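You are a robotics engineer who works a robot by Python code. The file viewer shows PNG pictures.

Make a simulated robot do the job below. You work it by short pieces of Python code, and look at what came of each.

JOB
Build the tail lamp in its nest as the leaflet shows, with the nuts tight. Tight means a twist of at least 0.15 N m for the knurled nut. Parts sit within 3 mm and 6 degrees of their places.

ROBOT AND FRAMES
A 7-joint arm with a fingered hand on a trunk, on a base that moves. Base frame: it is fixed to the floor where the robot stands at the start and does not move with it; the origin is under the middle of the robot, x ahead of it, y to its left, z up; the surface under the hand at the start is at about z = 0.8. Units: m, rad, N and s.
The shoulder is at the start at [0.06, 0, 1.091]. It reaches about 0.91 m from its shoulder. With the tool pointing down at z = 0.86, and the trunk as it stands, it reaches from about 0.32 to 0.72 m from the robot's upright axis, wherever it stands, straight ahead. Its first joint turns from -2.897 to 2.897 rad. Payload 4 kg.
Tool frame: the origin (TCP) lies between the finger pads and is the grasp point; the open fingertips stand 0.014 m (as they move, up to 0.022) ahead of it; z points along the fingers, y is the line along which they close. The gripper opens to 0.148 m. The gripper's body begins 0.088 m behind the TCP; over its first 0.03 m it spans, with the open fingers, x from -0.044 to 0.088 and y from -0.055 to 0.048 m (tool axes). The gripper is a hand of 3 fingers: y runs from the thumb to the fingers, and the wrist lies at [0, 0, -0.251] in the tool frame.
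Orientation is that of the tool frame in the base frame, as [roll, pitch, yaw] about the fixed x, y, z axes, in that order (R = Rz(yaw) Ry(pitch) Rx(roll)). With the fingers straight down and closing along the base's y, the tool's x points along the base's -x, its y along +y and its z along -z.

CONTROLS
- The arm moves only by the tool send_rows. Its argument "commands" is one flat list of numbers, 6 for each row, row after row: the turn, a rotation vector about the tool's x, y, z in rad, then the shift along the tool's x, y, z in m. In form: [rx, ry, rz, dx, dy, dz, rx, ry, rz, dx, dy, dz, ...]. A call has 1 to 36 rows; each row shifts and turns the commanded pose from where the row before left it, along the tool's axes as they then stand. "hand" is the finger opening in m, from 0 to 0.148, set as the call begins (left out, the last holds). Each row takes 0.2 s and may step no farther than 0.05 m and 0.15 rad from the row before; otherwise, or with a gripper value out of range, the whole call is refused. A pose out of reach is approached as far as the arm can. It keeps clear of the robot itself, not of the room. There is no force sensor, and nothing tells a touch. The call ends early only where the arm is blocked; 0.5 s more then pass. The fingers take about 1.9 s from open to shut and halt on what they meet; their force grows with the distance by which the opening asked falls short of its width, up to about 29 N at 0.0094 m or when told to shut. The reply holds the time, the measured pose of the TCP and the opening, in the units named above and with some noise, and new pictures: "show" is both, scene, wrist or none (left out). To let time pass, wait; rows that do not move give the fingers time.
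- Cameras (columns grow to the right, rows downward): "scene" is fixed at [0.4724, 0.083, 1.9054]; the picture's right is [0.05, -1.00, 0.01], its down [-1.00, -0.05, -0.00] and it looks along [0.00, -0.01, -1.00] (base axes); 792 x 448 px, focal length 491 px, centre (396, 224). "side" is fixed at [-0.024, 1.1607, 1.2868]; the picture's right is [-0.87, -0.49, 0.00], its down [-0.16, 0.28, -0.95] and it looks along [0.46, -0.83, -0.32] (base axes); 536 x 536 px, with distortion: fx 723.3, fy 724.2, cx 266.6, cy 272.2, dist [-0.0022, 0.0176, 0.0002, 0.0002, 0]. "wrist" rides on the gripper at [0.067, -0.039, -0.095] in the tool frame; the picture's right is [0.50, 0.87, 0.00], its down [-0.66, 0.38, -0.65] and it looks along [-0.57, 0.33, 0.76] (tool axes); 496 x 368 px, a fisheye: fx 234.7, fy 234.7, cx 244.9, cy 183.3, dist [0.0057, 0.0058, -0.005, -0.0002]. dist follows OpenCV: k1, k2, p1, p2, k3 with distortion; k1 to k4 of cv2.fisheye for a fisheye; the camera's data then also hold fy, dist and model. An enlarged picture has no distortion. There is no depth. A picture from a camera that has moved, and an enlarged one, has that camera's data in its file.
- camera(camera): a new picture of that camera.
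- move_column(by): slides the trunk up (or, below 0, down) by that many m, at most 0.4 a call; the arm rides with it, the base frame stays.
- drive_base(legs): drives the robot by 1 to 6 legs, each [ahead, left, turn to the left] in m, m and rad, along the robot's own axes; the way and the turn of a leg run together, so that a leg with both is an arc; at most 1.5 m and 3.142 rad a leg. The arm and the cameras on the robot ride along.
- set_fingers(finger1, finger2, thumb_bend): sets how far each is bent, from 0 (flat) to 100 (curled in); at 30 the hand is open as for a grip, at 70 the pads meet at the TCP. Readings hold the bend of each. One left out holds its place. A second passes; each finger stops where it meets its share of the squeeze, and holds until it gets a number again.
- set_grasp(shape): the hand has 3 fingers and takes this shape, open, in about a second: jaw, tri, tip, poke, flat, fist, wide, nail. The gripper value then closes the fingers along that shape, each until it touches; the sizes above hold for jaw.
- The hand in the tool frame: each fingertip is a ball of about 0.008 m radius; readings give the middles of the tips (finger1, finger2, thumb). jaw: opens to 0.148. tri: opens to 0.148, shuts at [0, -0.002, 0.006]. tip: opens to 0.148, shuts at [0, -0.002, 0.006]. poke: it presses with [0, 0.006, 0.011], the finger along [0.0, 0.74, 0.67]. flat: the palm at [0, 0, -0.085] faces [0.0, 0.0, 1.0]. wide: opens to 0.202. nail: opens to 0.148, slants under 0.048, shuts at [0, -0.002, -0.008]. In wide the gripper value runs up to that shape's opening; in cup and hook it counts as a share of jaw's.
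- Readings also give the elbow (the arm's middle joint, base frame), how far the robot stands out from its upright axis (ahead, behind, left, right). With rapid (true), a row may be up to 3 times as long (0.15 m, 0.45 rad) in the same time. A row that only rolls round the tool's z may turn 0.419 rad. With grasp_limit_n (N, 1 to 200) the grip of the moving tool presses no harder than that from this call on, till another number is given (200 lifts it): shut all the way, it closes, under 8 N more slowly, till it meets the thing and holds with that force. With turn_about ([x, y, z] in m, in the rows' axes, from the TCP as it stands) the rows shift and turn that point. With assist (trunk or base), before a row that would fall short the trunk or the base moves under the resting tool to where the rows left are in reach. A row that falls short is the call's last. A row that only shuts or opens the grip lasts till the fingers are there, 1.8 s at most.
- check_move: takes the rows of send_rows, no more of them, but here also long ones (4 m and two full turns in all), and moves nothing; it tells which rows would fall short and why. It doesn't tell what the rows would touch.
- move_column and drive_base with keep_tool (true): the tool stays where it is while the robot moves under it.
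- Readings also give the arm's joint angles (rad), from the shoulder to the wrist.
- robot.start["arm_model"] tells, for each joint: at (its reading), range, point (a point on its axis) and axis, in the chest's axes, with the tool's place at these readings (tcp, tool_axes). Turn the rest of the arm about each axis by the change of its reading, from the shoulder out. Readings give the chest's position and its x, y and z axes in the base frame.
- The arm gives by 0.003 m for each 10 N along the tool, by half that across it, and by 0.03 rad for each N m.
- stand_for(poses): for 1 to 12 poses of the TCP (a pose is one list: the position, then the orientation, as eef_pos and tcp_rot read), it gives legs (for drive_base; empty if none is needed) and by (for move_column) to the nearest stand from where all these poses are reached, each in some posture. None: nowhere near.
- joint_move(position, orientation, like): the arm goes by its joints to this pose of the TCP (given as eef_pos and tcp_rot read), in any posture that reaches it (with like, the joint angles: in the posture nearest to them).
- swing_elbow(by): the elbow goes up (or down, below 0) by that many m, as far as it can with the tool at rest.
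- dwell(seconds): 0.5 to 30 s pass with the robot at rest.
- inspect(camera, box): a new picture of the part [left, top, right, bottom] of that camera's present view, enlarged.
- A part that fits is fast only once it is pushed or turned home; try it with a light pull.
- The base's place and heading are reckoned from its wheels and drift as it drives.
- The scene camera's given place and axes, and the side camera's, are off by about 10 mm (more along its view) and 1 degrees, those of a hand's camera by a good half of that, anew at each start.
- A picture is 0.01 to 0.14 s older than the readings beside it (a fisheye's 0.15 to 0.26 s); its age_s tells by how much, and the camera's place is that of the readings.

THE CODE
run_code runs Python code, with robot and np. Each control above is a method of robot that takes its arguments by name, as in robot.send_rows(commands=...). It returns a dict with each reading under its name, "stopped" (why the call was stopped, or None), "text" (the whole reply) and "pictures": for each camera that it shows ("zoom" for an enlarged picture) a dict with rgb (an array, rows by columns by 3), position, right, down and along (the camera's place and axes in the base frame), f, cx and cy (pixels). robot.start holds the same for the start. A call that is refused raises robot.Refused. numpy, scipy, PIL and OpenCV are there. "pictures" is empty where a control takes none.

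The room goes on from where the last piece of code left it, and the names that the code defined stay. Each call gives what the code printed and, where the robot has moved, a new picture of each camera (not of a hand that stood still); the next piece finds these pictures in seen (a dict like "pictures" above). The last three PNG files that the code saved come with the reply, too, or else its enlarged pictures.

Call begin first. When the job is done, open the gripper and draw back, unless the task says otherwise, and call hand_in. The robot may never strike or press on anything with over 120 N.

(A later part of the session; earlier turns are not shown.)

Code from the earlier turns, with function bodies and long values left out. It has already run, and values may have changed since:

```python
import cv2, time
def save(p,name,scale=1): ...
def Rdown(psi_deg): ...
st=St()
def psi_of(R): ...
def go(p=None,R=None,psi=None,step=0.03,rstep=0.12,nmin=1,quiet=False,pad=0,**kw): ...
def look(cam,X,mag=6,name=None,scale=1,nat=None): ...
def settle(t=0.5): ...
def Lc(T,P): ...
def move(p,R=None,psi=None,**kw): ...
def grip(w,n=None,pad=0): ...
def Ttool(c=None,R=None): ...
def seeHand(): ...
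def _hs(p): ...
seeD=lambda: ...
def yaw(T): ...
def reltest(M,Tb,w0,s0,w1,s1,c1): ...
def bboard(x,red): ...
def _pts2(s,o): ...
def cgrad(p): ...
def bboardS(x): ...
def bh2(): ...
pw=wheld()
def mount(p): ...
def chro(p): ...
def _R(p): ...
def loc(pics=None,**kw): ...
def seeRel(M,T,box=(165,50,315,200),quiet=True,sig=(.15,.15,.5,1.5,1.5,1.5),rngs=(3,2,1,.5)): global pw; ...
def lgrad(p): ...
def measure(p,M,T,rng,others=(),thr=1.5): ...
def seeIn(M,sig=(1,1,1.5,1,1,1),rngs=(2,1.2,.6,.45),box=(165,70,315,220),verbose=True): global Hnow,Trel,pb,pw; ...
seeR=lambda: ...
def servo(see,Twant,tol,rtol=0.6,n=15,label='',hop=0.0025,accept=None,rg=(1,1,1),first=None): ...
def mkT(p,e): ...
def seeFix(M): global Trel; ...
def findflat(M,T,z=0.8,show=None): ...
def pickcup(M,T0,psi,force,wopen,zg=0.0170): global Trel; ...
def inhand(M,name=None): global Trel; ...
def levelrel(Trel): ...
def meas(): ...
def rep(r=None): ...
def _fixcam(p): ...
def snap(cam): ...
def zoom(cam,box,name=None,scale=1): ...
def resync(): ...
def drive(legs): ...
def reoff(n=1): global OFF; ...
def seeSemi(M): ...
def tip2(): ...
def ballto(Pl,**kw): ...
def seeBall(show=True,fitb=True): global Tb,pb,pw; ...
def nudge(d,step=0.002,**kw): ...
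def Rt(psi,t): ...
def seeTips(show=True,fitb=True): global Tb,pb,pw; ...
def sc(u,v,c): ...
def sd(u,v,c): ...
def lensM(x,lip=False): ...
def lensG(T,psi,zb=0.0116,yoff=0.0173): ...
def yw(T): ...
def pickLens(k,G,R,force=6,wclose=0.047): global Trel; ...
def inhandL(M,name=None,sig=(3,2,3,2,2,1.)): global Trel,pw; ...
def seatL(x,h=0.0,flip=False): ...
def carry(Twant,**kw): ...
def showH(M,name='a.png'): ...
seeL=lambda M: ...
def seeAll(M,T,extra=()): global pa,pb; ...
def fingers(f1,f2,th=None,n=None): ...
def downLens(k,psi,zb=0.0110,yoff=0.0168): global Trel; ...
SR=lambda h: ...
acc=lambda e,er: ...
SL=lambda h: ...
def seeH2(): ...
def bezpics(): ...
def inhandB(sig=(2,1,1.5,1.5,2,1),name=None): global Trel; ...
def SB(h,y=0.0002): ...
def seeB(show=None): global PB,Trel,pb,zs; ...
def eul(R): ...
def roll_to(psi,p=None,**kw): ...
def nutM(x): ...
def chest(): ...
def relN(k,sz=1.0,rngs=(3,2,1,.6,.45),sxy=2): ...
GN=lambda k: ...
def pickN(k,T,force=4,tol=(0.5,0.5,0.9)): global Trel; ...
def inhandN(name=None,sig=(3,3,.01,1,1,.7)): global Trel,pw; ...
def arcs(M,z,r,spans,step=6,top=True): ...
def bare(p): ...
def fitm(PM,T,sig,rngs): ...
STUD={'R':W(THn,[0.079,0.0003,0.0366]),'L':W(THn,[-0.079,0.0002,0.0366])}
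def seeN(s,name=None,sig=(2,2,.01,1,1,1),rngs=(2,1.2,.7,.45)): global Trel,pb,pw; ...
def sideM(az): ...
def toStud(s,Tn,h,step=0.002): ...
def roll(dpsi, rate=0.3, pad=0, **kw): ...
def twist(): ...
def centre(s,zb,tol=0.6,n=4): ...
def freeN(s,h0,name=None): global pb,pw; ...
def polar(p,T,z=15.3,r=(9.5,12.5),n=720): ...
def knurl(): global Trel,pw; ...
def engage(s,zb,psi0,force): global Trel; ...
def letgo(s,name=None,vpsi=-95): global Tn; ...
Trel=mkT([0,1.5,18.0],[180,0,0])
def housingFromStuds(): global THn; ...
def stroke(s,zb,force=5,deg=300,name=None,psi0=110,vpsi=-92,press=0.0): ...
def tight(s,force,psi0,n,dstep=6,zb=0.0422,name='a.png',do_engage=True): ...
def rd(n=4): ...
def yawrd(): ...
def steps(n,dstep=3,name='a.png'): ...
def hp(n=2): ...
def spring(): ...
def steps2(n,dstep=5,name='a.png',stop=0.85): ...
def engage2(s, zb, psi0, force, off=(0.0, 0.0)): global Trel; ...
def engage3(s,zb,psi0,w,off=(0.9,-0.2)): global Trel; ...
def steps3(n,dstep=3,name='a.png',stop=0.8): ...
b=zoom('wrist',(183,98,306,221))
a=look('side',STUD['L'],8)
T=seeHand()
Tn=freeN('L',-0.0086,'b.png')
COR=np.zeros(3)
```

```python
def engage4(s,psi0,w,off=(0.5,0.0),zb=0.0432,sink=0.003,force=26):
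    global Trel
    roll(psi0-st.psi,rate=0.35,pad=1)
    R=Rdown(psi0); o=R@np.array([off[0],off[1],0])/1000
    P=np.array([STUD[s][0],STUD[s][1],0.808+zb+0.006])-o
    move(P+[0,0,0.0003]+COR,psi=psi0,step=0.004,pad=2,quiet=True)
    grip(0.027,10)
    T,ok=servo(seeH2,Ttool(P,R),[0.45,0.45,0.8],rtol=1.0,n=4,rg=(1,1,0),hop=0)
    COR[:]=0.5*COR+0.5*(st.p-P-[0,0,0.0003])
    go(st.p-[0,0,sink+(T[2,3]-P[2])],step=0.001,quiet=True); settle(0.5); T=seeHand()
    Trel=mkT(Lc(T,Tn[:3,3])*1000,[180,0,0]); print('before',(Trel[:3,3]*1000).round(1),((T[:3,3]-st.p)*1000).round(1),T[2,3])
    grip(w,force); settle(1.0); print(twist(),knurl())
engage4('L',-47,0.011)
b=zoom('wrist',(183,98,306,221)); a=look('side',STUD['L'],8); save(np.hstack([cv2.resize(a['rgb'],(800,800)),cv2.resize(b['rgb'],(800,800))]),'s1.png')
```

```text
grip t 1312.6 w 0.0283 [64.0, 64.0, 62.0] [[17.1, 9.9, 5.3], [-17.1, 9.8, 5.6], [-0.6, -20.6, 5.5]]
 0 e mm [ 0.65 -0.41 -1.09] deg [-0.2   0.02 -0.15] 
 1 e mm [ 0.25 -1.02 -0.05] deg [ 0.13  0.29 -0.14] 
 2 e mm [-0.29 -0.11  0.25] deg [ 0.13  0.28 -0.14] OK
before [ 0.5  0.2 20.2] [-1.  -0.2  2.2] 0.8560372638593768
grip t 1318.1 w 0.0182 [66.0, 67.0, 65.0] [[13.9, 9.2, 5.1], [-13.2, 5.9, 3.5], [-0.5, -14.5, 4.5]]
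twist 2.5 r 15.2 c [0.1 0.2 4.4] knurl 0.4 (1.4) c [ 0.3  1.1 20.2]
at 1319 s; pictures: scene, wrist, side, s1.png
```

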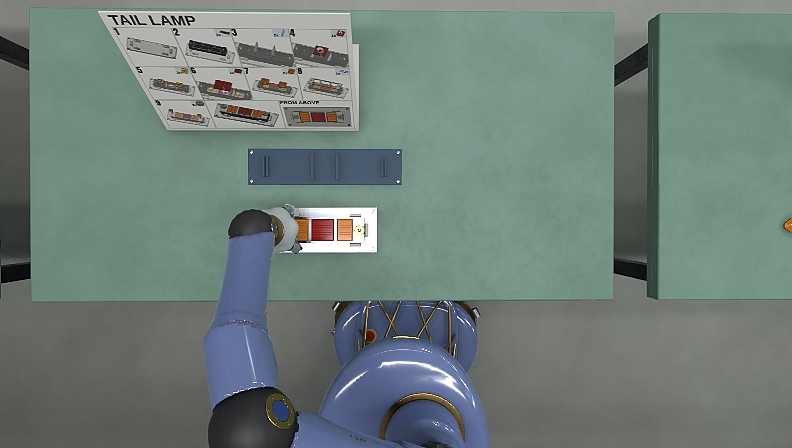

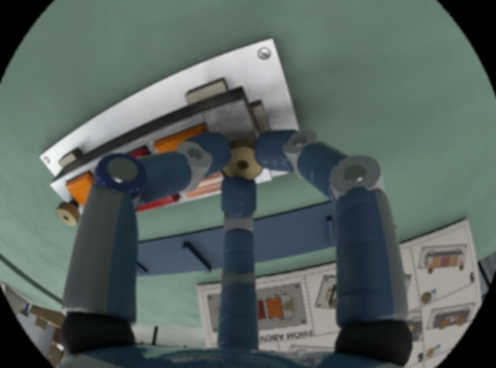

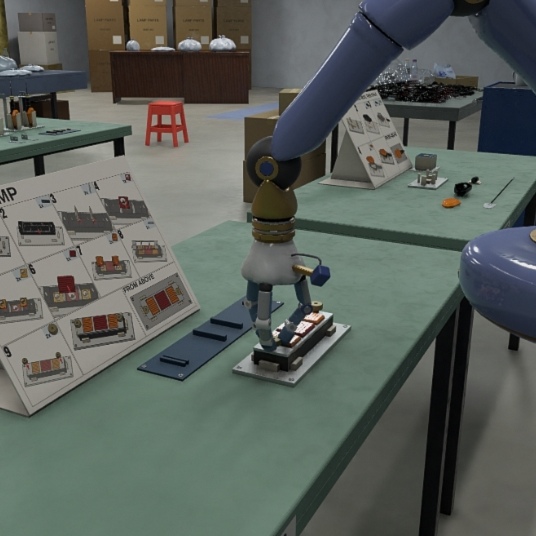

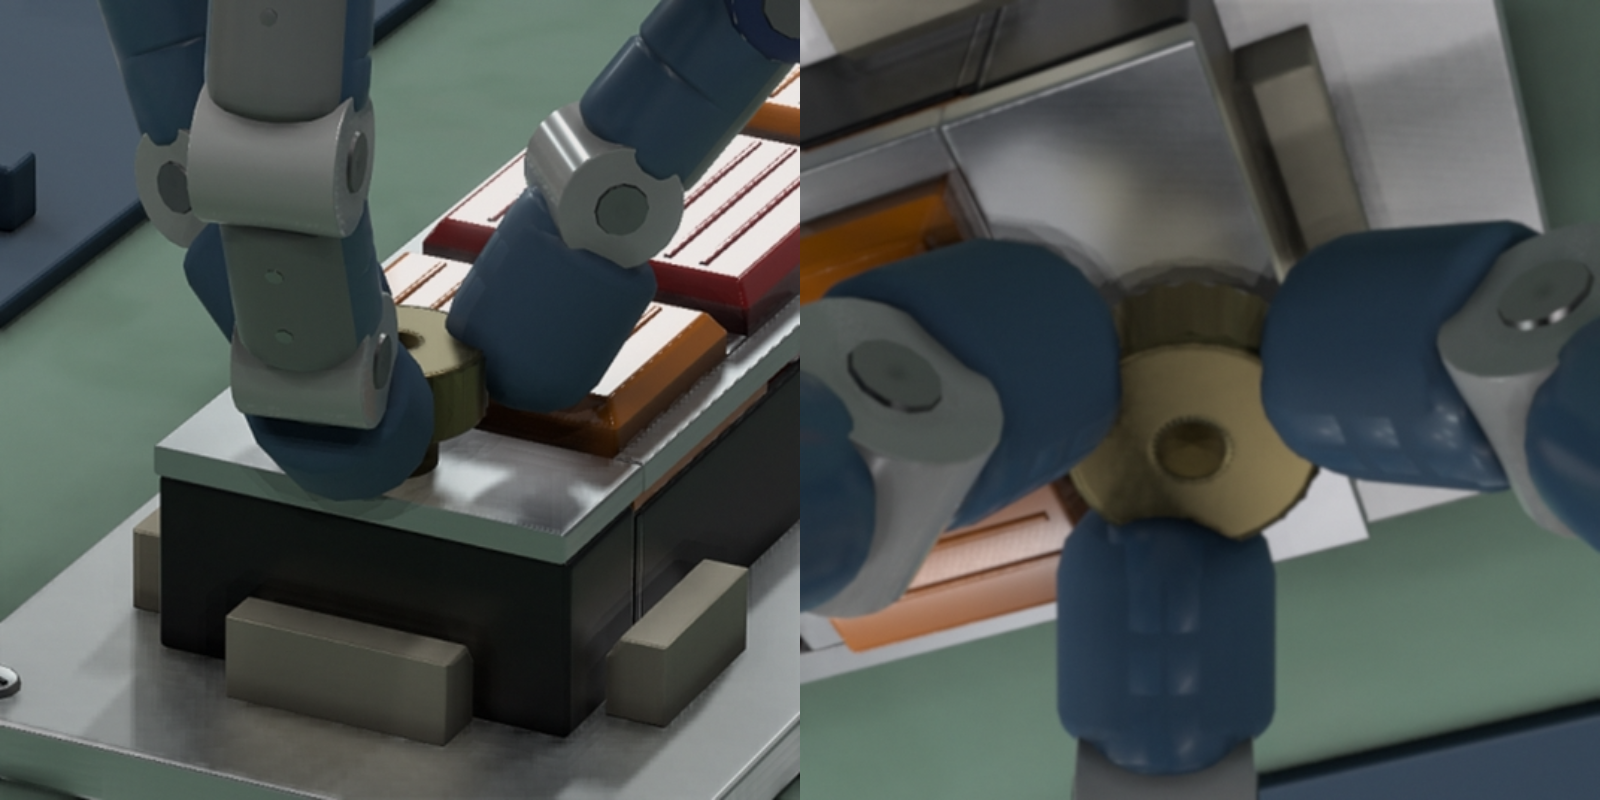

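```python
steps3(7,stop=0.75)
b=zoom('wrist',(183,98,306,221)); a=look('side',STUD['L'],8); save(np.hstack([cv2.resize(a['rgb'],(800,800)),cv2.resize(b['rgb'],(800,800))]),'s1.png')
```

```text
-47.0 lag 0.10 [-1.1 -0.6  0.8] knurl -0.1 (1.5) c [ 0.3  1.1 20.2] 0.0182
   -50.0 lag -0.23 [-0.9 -0.5  0.9] knurl 4.1 (1.3) c [ 0.5  0.7 20.1] 0.0186
   -53.0 lag -0.03 [-0.4 -0.7  0.8] knurl 5.7 (1.6) c [ 0.9  0.7 20.1] 0.0186
   -56.0 lag 0.33 [-0.5 -1.   0.9] knurl -7.2 (1.2) c [ 1.   0.7 20. ] 0.0186
   -59.0 lag 0.32 [-0.8 -1.1  0.9] knurl -4.8 (1.5) c [ 1.3  0.8 20. ] 0.0183
   -62.0 lag 0.62 [-1.  -1.1  0.9] knurl -2.5 (1.6) c [ 1.2  1.1 20. ] 0.0188
   -65.0 lag 0.45 [-1.3 -0.9  0.7] knurl -4.5 (2.1) c [ 0.8  1.2 19.9] 0.0189
   -68.0 lag 0.67 [-1.3 -0.8  0.7] knurl 2.3 (0.7) c [ 0.6  1.  19.7] 0.0189
at 1328 s; pictures: scene, wrist, side, a.png, s1.png
```

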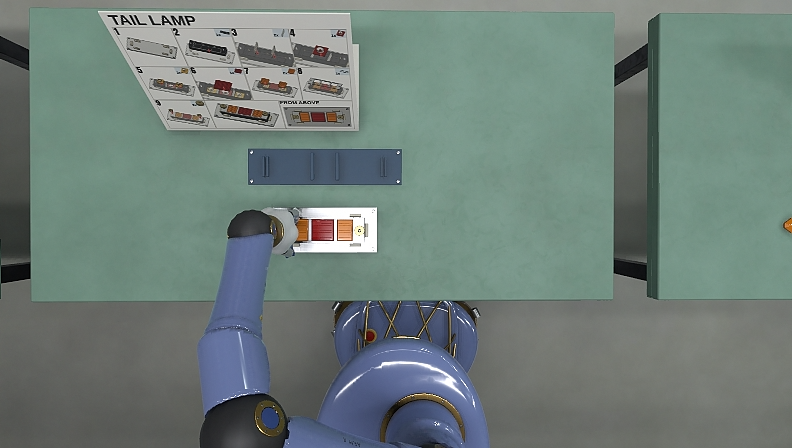

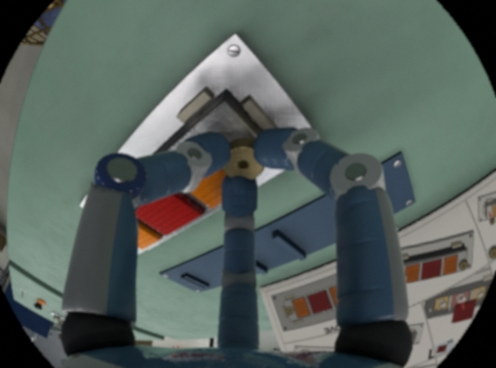

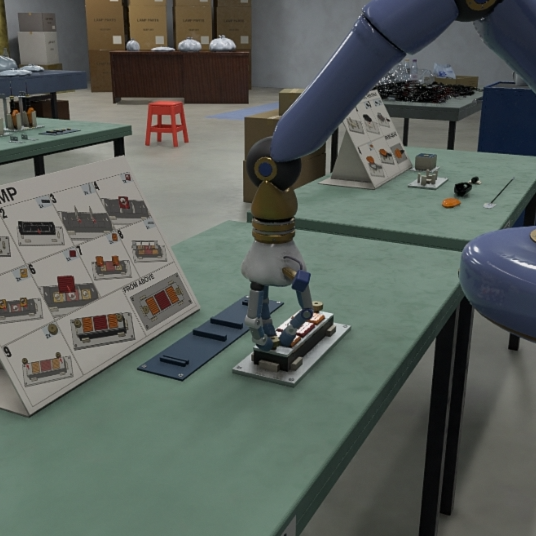

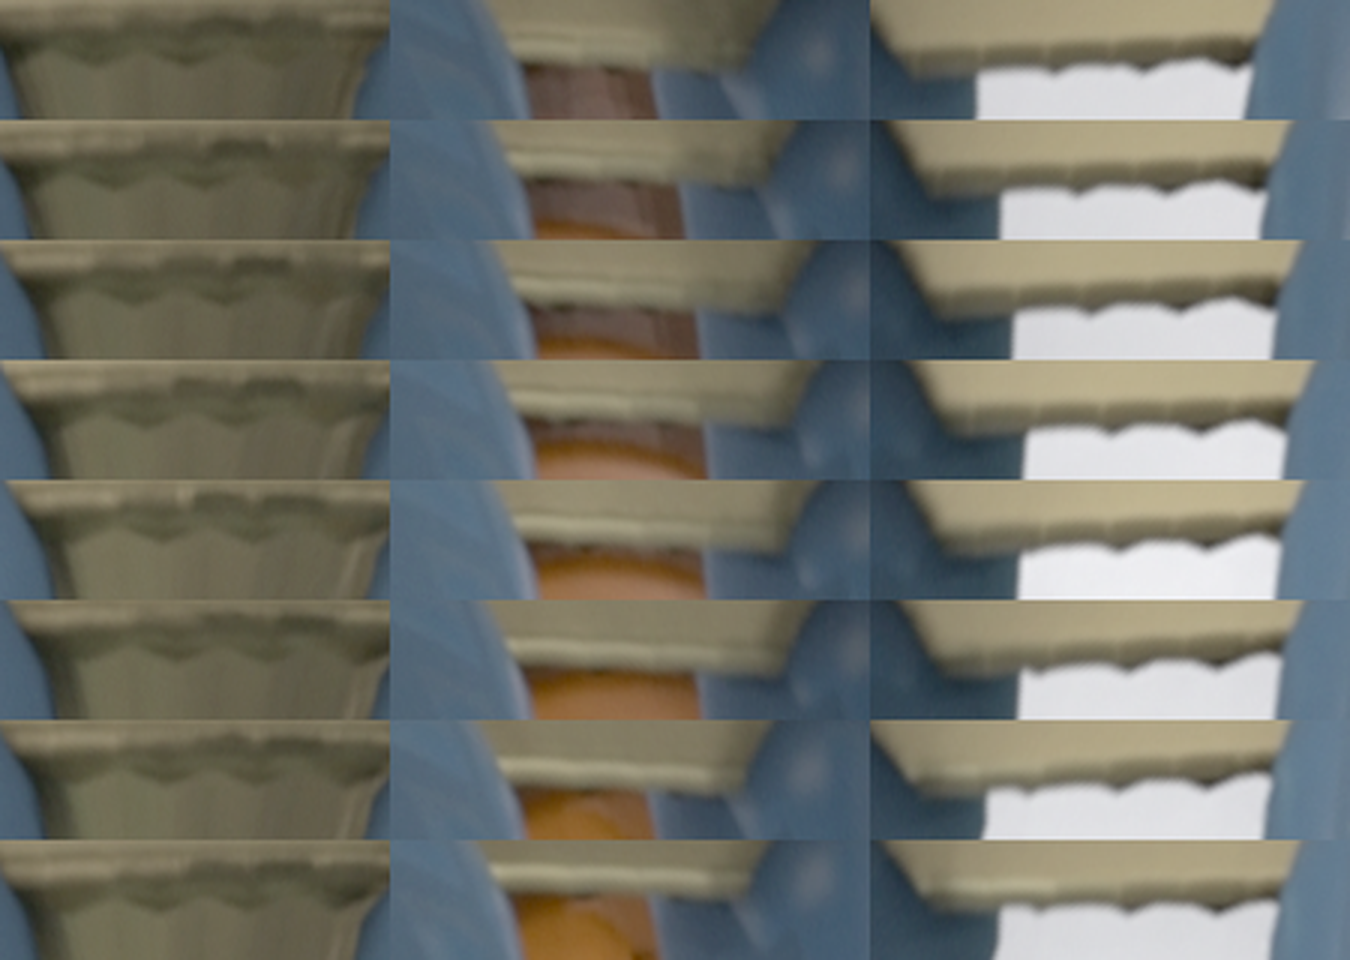

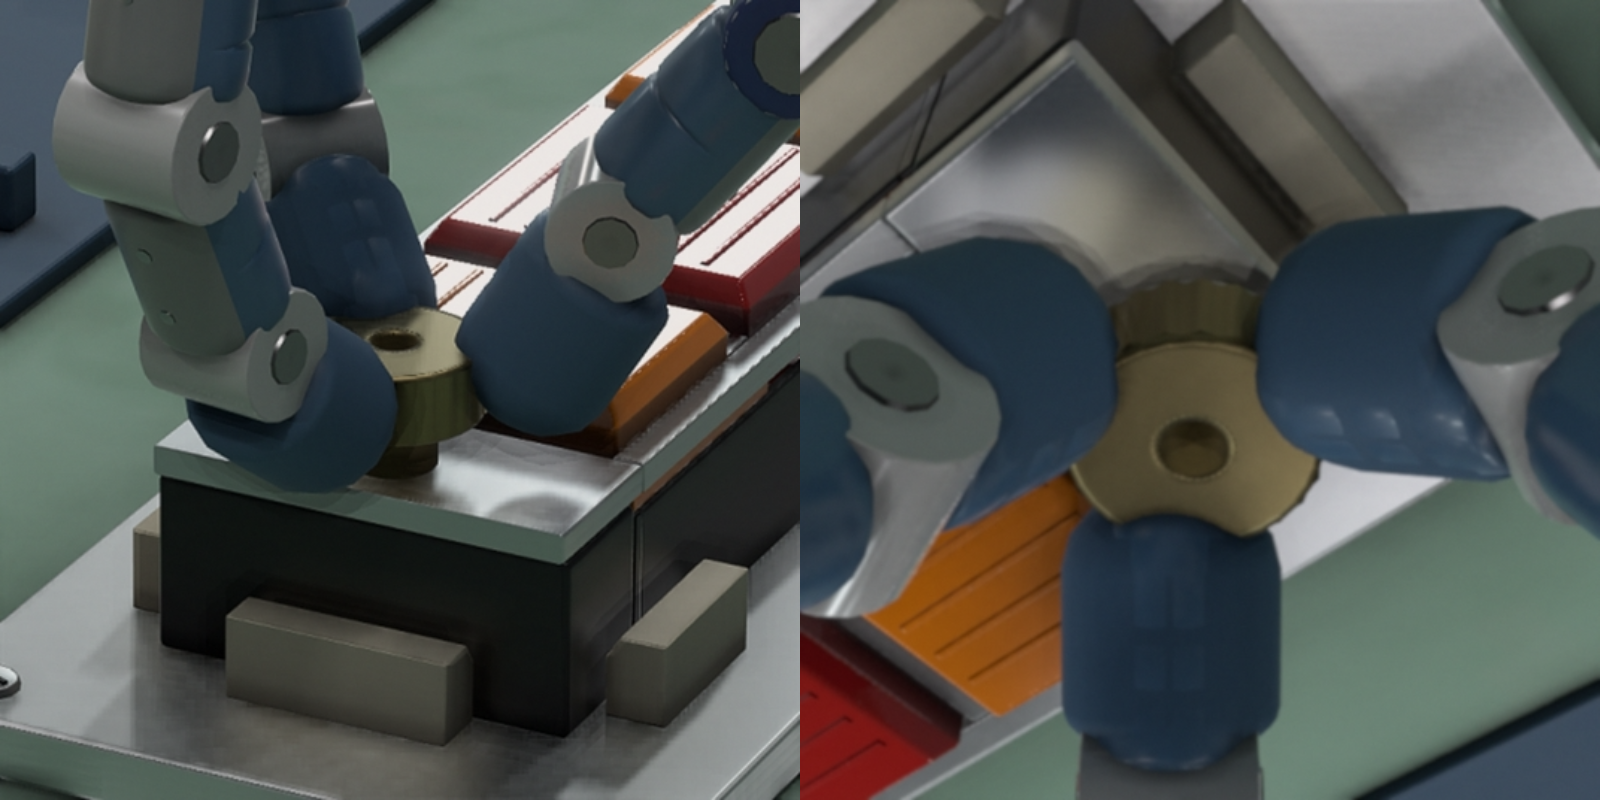

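```python
steps3(2,stop=0.85)
b=zoom('wrist',(183,98,306,221)); a=look('side',STUD['L'],8); save(np.hstack([cv2.resize(a['rgb'],(800,800)),cv2.resize(b['rgb'],(800,800))]),'s1.png')
SP=spring()
```

```text
-68.0 lag 0.67 [-1.3 -0.8  0.7] knurl 1.5 (0.6) c [ 0.7  0.9 19.5] 0.0189
   -71.0 lag 0.69 [-1.6 -0.8  0.4] knurl 0.7 (1.1) c [ 0.6  0.9 19.4] 0.0189
   -74.0 lag 0.51 [-1.9 -0.8  0.2] knurl -1.1 (2.0) c [ 0.7  1.2 19.3] 0.0187
    [442.2  298.45 854.07] psi -73.486 tilt [-0.134 -0.286]
    [442.2  298.46 854.07] psi -73.486 tilt [-0.134 -0.287]
grip t 1332.6 w 0.0291 [64.0, 65.0, 62.0] [[18.2, 9.9, 4.6], [-16.5, 9.2, 3.8], [0.0, -19.2, 3.6]]
    [443.14 300.02 854.25] psi -73.923 tilt [-0.092 -0.207]
    [443.14 300.03 854.24] psi -73.924 tilt [-0.091 -0.208]
spring-back 0.438 deg -> 0.255 N m
at 1333 s; pictures: scene, wrist, side, a.png, s1.png
```

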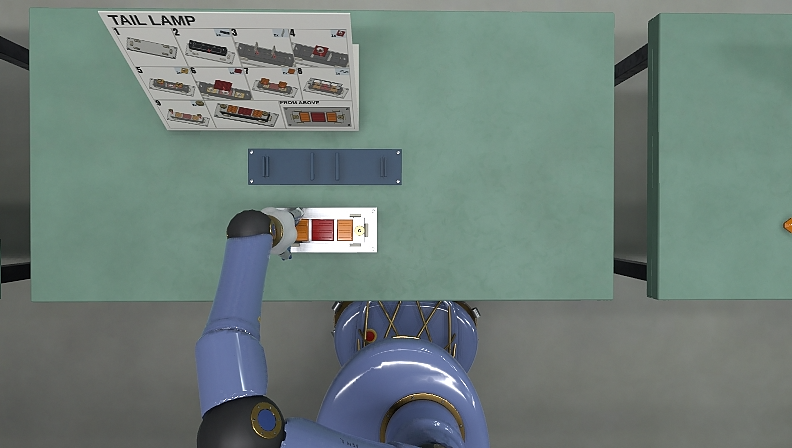

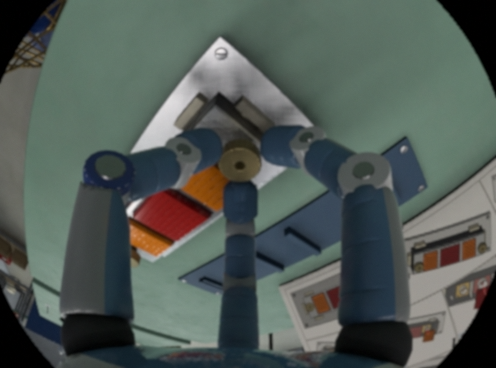

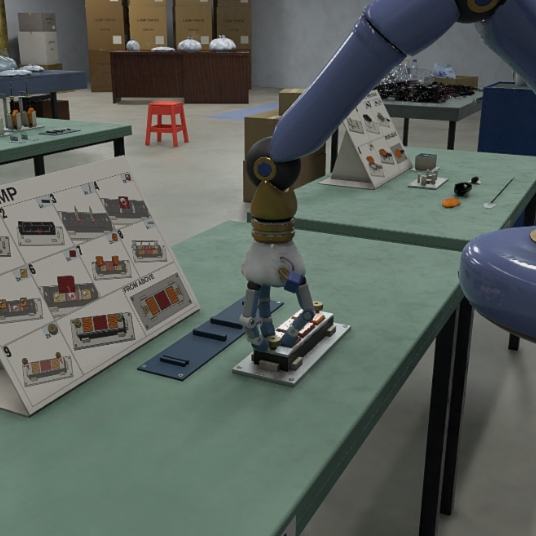

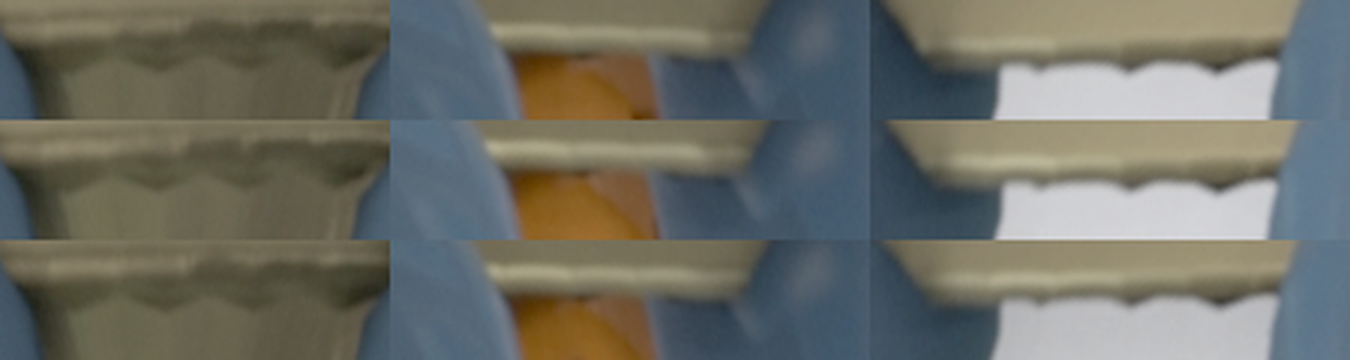

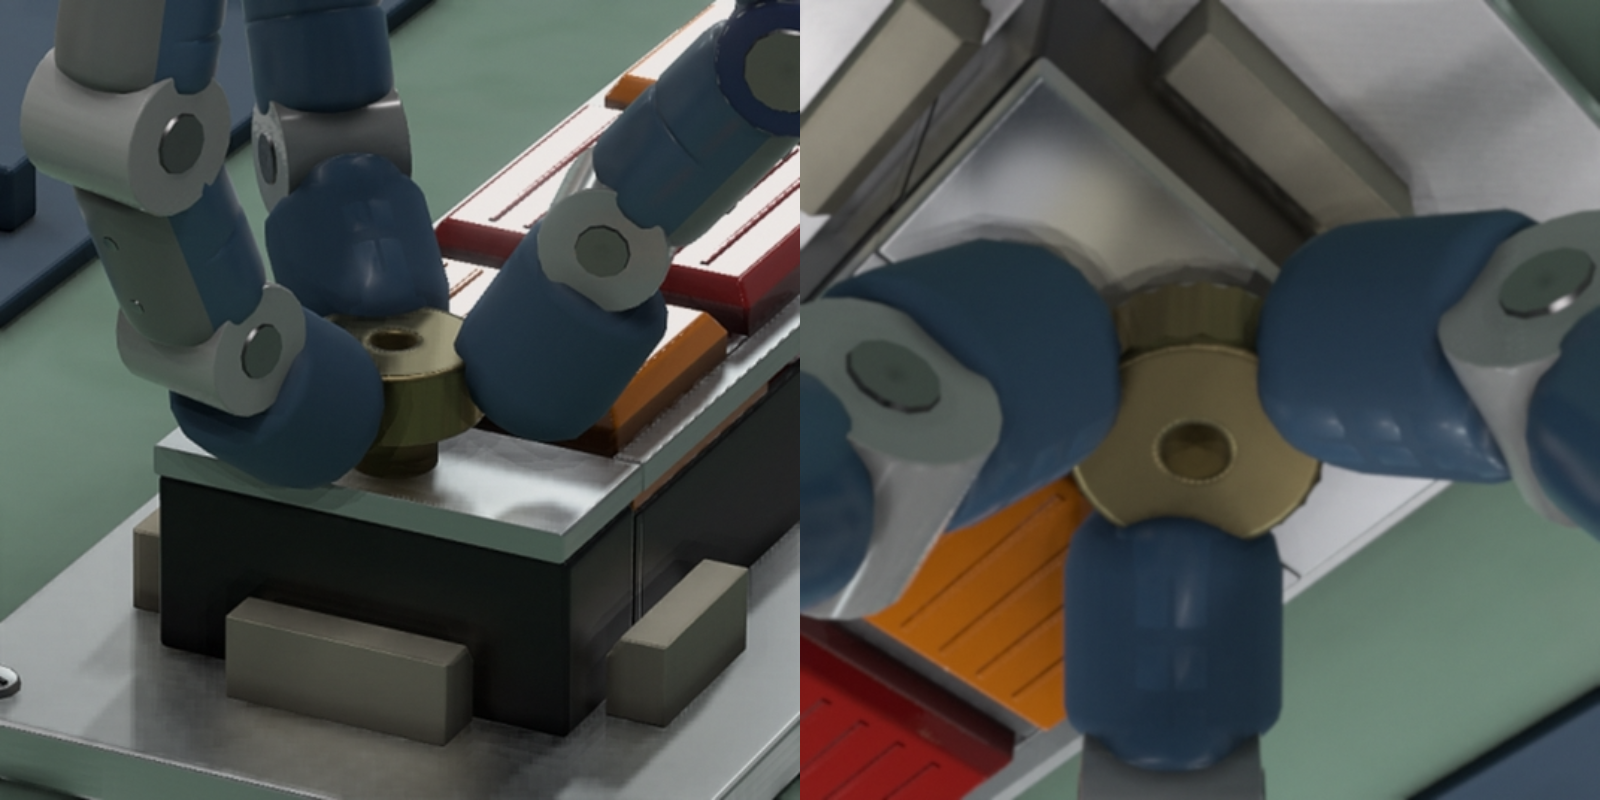

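```python
go(st.p+[0,0,0.016],step=0.003,quiet=True); grip(0.033,10); settle(0.5)
roll(-53-st.psi,rate=0.35,pad=1); settle(0.5)
L=[]
for i in range(7):
    roll(-3,rate=0.03); settle(0.5); T=seeHand(); L.append(psi_of(T[:3,:3])-st.psi)
print('free lag',np.round(L,2),np.mean(L).round(2))
roll(-92-st.psi,rate=0.35,pad=1); settle()
Tn=freeN('L',-0.0086,None)
engage4('L',-47,0.011)
steps3(9,stop=0.9)
b=zoom('wrist',(183,98,306,221)); a=look('side',STUD['L'],8); save(np.hstack([cv2.resize(a['rgb'],(800,800)),cv2.resize(b['rgb'],(800,800))]),'s1.png')
```

```text
grip t 1335.1 w 0.0343 [61.0, 61.0, 61.0] [[21.7, 12.1, 6.1], [-21.4, 12.2, 5.7], [-0.3, -23.7, 5.3]]
free lag [ 0.26  0.06 -0.02  0.23  0.05  0.36  0.14] 0.15
free nut - stud [ 0.01  0.31 -8.69] tilt [-0.   0.3]
grip t 1350.5 w 0.0255 [66.0, 67.0, 63.0] [[14.7, 7.5, 3.7], [-13.2, 8.3, 3.1], [0.3, -17.8, 4.8]]
 0 e mm [-0.31 -0.24 -0.27] deg [ 0.17 -0.12  0.16] OK
before [ 0.5 -0.  19.8] [-0.5  0.1  1.8] 0.8556164141439088
grip t 1353.6 w 0.0182 [67.0, 67.0, 65.0] [[13.5, 9.3, 5.0], [-12.2, 8.3, 5.1], [-0.4, -15.7, 5.4]]
twist -0.6 r 15.4 c [0.2 0.5 5.1] knurl 3.3 (2.0) c [-1.2 -0.2 19.7]
   -47.0 lag -0.23 [-0.7  0.3 -0. ] knurl 5.6 (0.6) c [-1.3 -0.4 19.6] 0.0181
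   -50.0 lag 0.15 [-0.5  0.3  0.5] knurl 7.0 (0.9) c [-0.8 -0.8 19.6] 0.0182
   -53.0 lag 0.07 [-0.1  0.5  0.1] knurl -2.1 (1.6) c [-0.8 -1.2 19.5] 0.0183
   -56.0 lag 0.26 [-0.   0.4  0.4] knurl 0.1 (1.5) c [-0.4 -1.3 19.3] 0.018
   -59.0 lag 0.30 [ 0.1 -0.3  0.3] knurl 0.2 (1.1) c [-0.3 -1.3 19.1] 0.018
   -62.0 lag 0.59 [-0.  -0.2  0.6] knurl 0.6 (1.4) c [-0.2 -1.4 18.9] 0.0186
   -65.0 lag 0.64 [-0.4 -0.2  0.6] knurl 1.3 (1.5) c [-0.1 -1.2 18.7] 0.019
   -68.0 lag 0.08 [-4.4  6.   1.8] knurl -7.0 (2.3) c [ 1.7 -1.  18.8] 0.0151
SLIP?
at 1364 s; pictures: scene, wrist, side, a.png, s1.png
```

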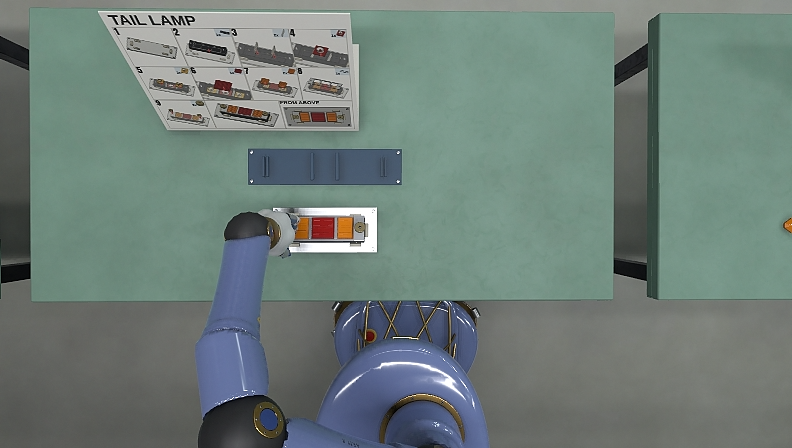

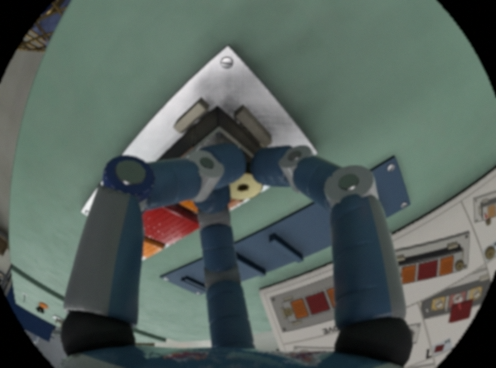

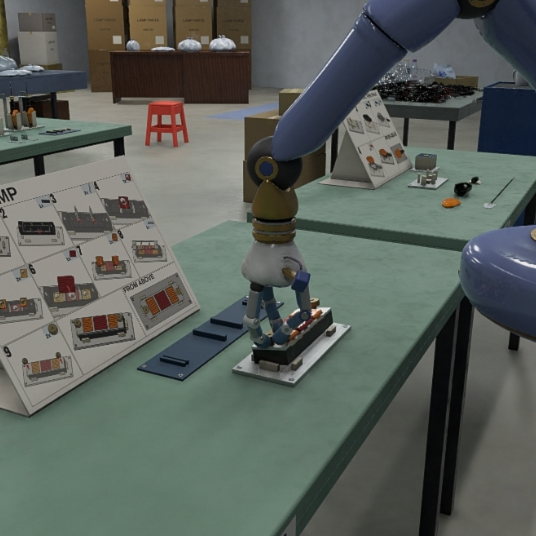

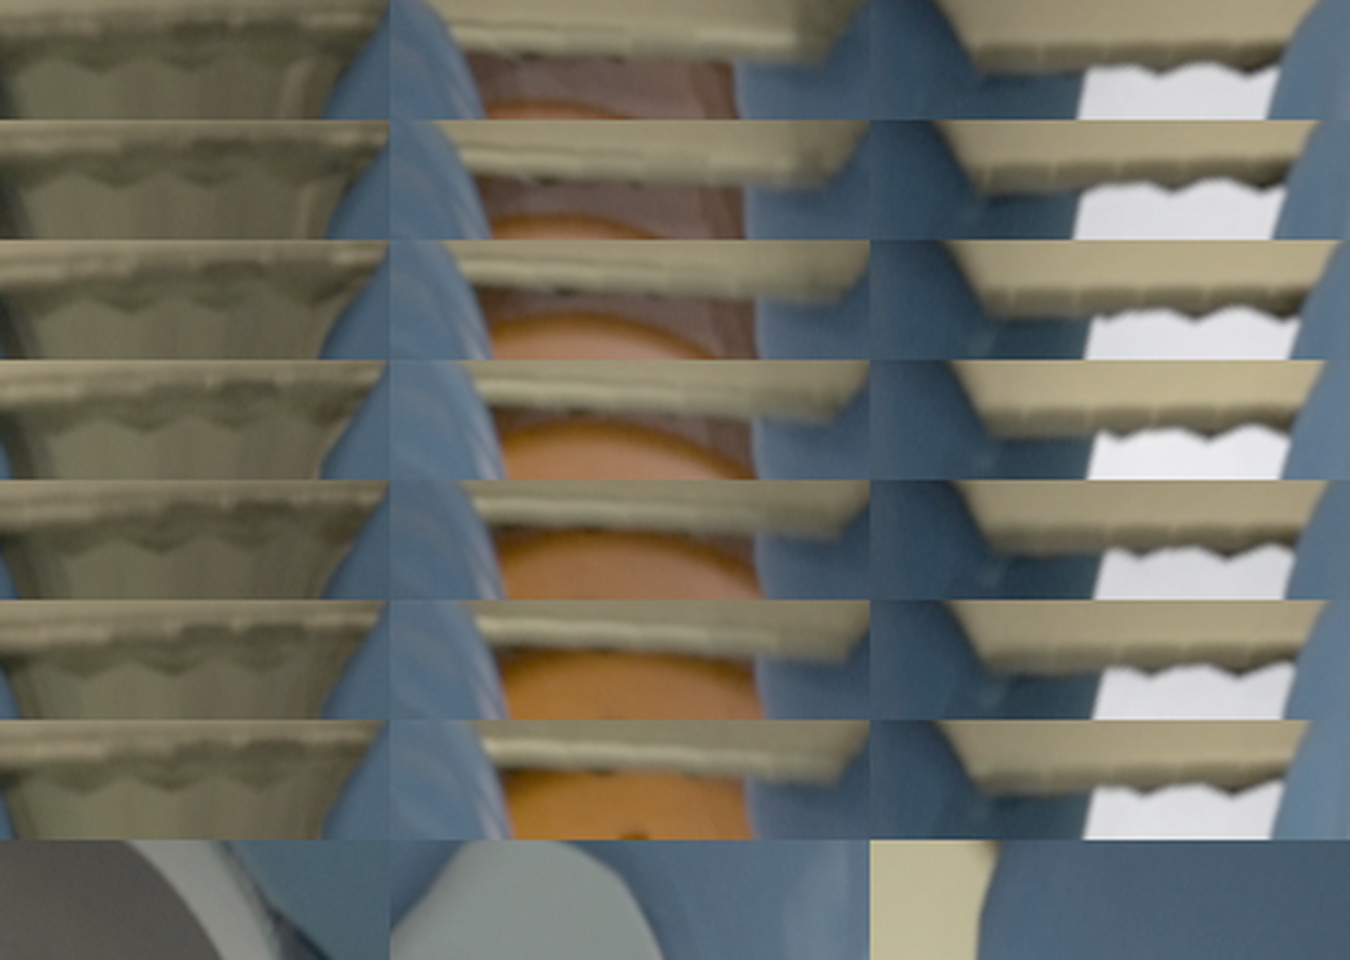

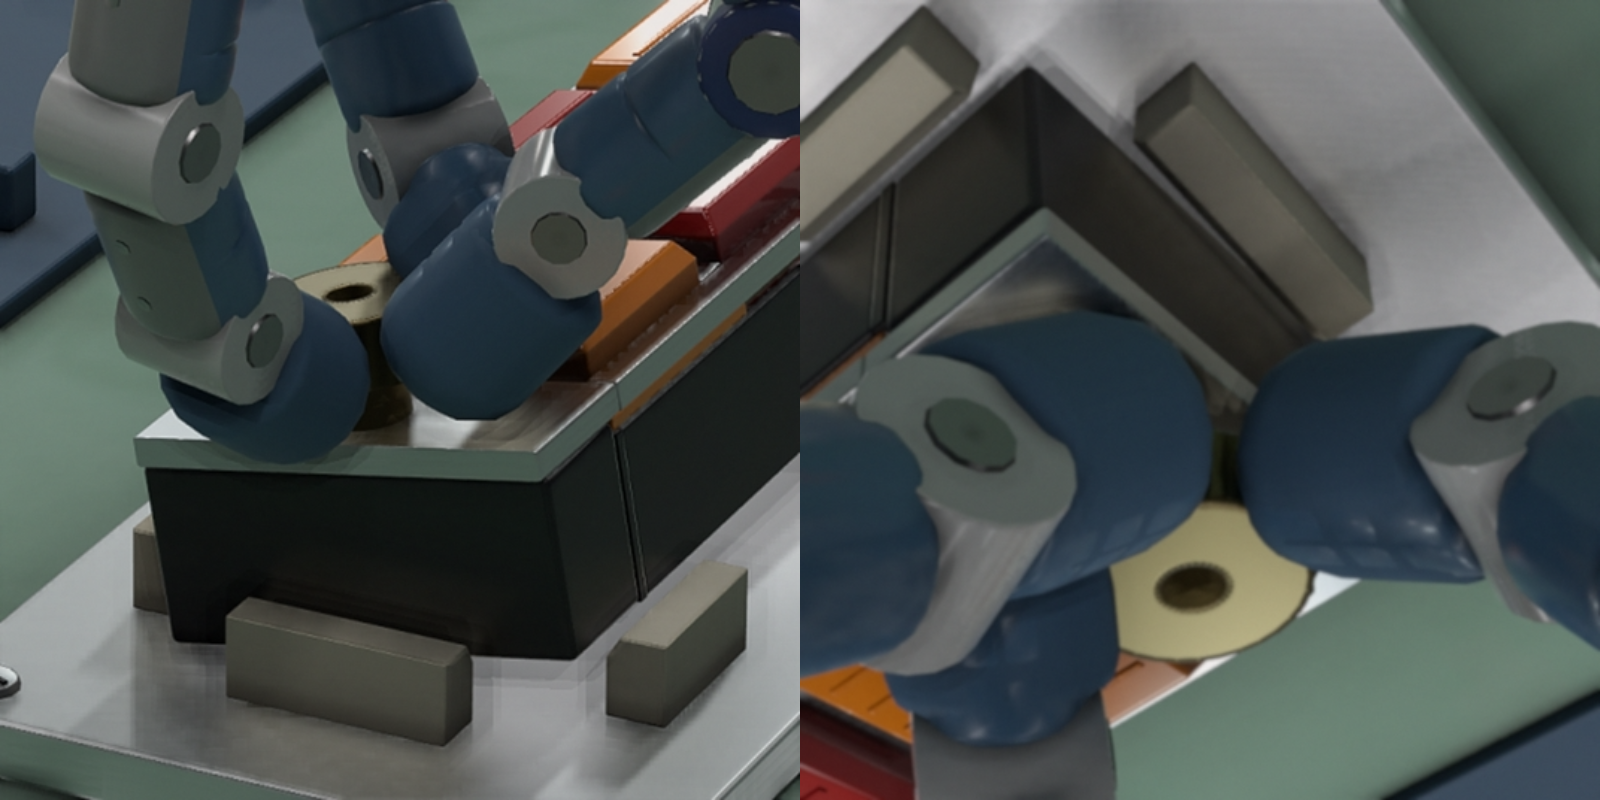

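```python
ims=[]
for w in (0.015,0.019,0.023,0.027,0.031):
    grip(w,20); settle(0.5)
    a=look('side',STUD['L'],6); ims.append(a['rgb'])
T=seeHand(); print(((T[:3,3]-st.p)*1000).round(1))
ims.append(zoom('wrist',(183,98,306,221))['rgb']); ims=[cv2.resize(i,(500,500)) for i in ims]
save(np.vstack([np.hstack(ims[:3]),np.hstack(ims[3:])]),'s1.png')
```

```text
grip t 1364.6 w 0.0149 [68.0, 72.0, 67.0] [[7.7, 13.3, 3.8], [-12.4, -12.8, 0.2], [0.5, -7.3, 1.7]]
grip t 1365.7 w 0.0186 [68.0, 72.0, 66.0] [[8.6, 12.9, 2.6], [-12.7, -13.1, -0.4], [0.2, -8.3, -0.5]]
grip t 1367.2 w 0.0221 [68.0, 72.0, 65.0] [[8.4, 12.7, 3.0], [-14.2, -11.8, -1.4], [0.0, -9.7, 0.2]]
grip t 1368.6 w 0.0283 [62.0, 63.0, 63.0] [[19.0, 10.9, 6.0], [-18.8, 8.5, 5.6], [0.7, -22.7, 7.0]]
grip t 1370.0 w 0.03 [61.0, 61.0, 62.0] [[21.1, 11.9, 6.7], [-19.6, 15.0, 5.8], [-0.3, -23.3, 5.8]]
[-0.5  1.2  1. ]
at 1370 s; pictures: scene, wrist, side, s1.png
```

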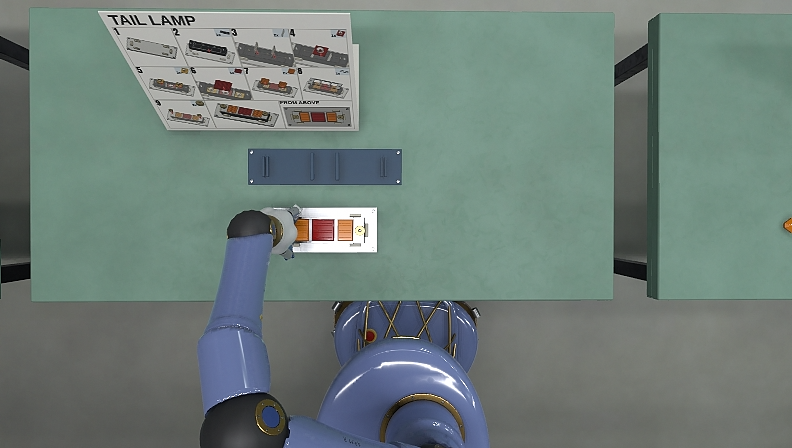

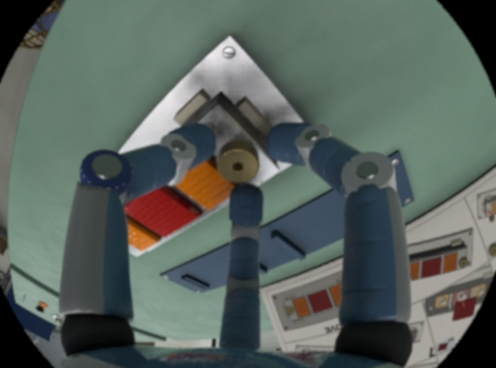

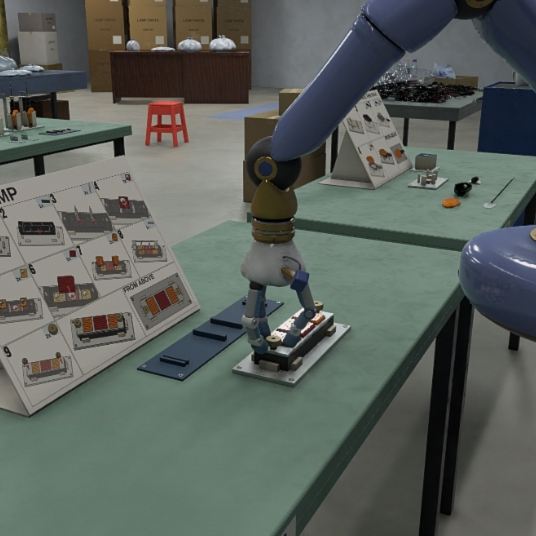

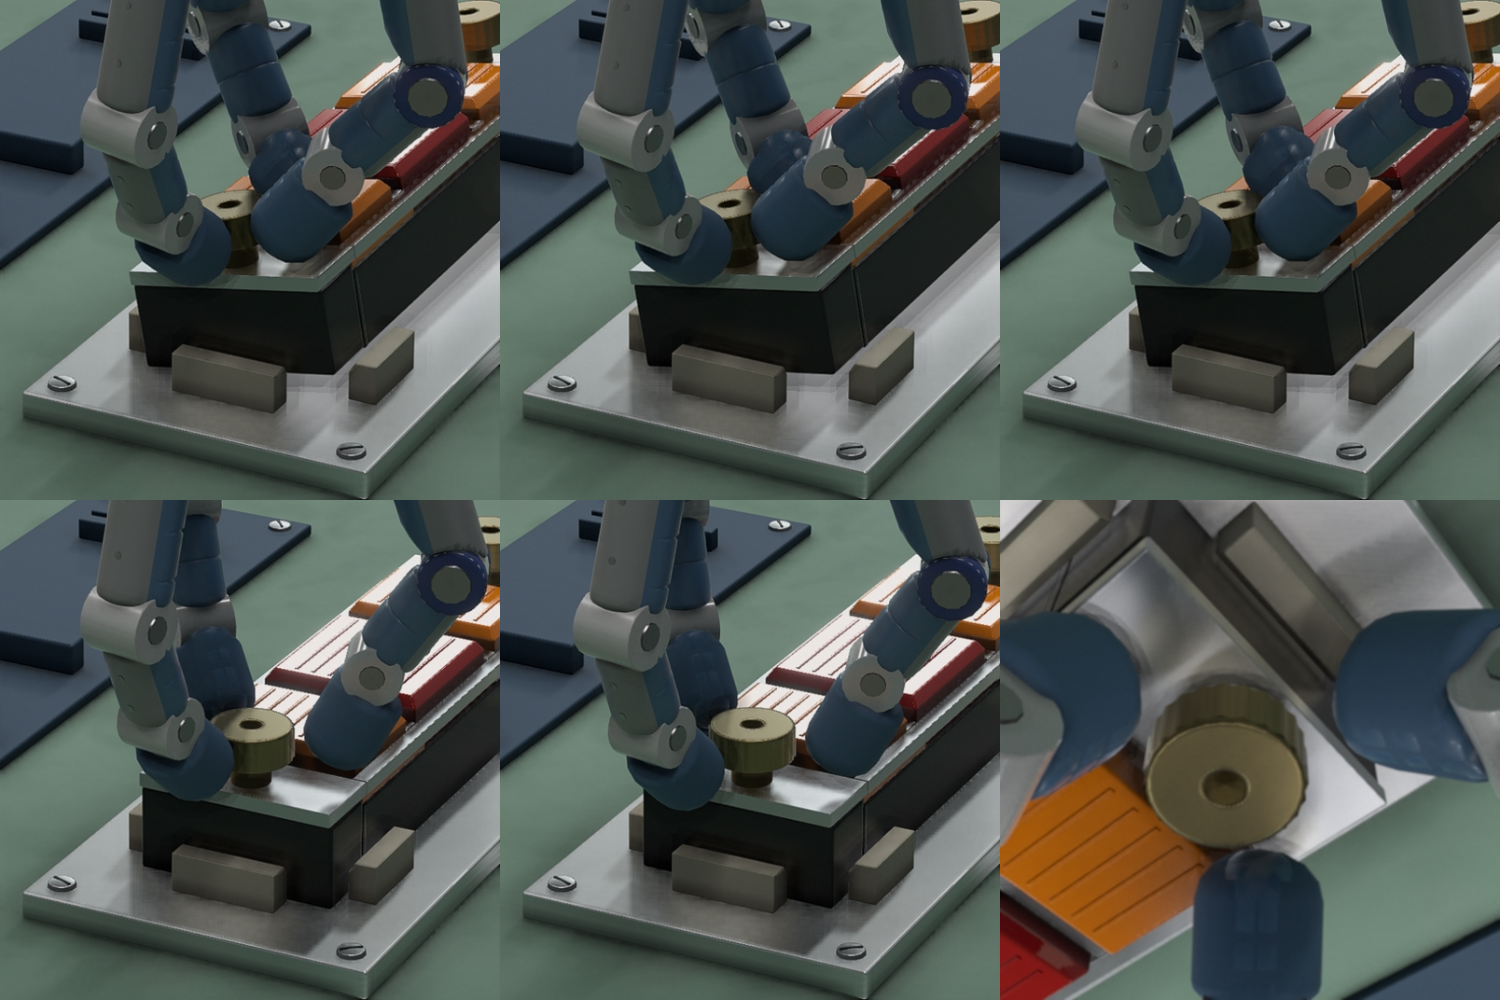

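```python
T=seeHand(); print(psi_of(T[:3,:3]))
Trel=mkT(Lc(T,Tn[:3,3])*1000,[180,0,0]); print(knurl()); print(knurl())
Tq=Ttool(*pw['tcp'])@Trel
im=polar(pw,Tq,r=(9.8,12.8)); im2=np.hstack([im[:,0:130],im[:,230:390],im[:,450:610]])
save((255*(im2/255.)**0.6).astype(np.uint8),'a.png',3)
save((255*(im/255.)**0.6).astype(np.uint8),'b.png',2)
```

```text
-67.95227489821465
knurl 3.3 (3.9) c [-1.2 -0.9 18.7]
knurl 3.3 (3.9) c [-1.1 -0.9 18.5]
at 1370 s; pictures: a.png, b.png
```

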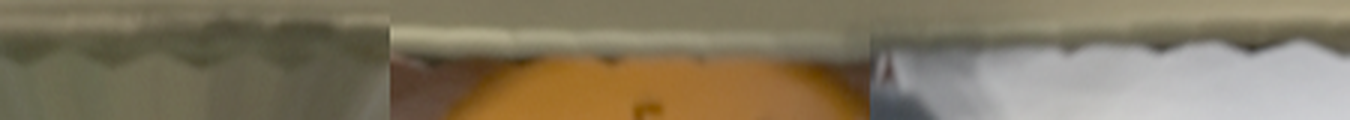

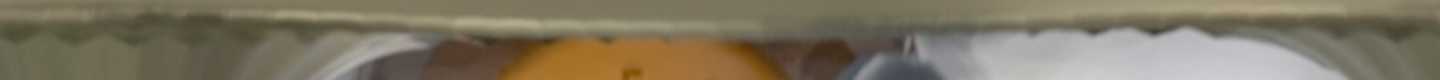

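```python
go(st.p+[0,0,0.016],step=0.003,quiet=True); grip(0.034,10); settle(0.5)
roll(-92-st.psi,rate=0.35,pad=1); settle()
Tn=freeN('L',-0.0086,None)
engage4('L',-52,0.012,off=(0.5,0.4),force=24)
steps3(4,stop=0.5)
SP=spring()
```

```text
grip t 1372.6 w 0.0322 [61.0, 61.0, 61.0] [[20.9, 12.7, 6.2], [-22.7, 12.2, 6.5], [-0.3, -24.2, 5.7]]
free nut - stud [ 0.09 -0.78 -8.74] tilt [-0.   0.3]
grip t 1377.6 w 0.0264 [63.0, 64.0, 62.0] [[18.4, 10.8, 6.2], [-17.1, 9.6, 6.5], [0.6, -20.6, 5.1]]
 0 e mm [ 0.25  0.36 -0.38] deg [ 0.14  0.03 -0.08] OK
before [-0.3  1.1 20.5] [-1.5  0.2  2.7] 0.8563649225042486
grip t 1381.0 w 0.0193 [66.0, 67.0, 65.0] [[14.5, 8.3, 4.9], [-13.1, 8.6, 4.0], [0.5, -14.5, 5.4]]
twist -1.6 r 15.5 c [0.3 0.  4.2] knurl 3.2 (0.5) c [-2.2  1.4 20.3]
   -52.0 lag 0.10 [-1.2  0.7  0.8] knurl 4.1 (0.4) c [-2.2  1.3 20.1] 0.0199
   -55.0 lag 0.21 [-0.7  0.6  0.6] knurl 6.2 (1.0) c [-1.3  0.5 20. ] 0.0194
   -58.0 lag 0.14 [0.1 0.4 1.3] knurl -7.1 (1.7) c [-1.   0.2 20. ] 0.0197
   -61.0 lag 0.35 [-0.1  0.5  0.7] knurl -5.2 (1.9) c [-0.9  0.  19.9] 0.0193
   -64.0 lag 0.34 [-0.1  0.7  0.4] knurl -3.6 (2.0) c [-0.7 -0.2 19.8] 0.0194
    [443.17 299.19 854.09] psi -63.657 tilt [-0.173 -0.125]
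    [443.17 299.2  854.08] psi -63.657 tilt [-0.171 -0.126]
grip t 1388.6 w 0.0301 [63.0, 63.0, 62.0] [[18.4, 10.0, 5.1], [-17.8, 11.0, 5.4], [0.4, -21.7, 5.5]]
    [442.96 299.45 855.  ] psi -63.887 tilt [-0.219 -0.085]
    [442.97 299.46 854.98] psi -63.889 tilt [-0.223 -0.09 ]
spring-back 0.231 deg -> 0.134 N m
at 1389 s; pictures: scene, wrist, side, a.png
```

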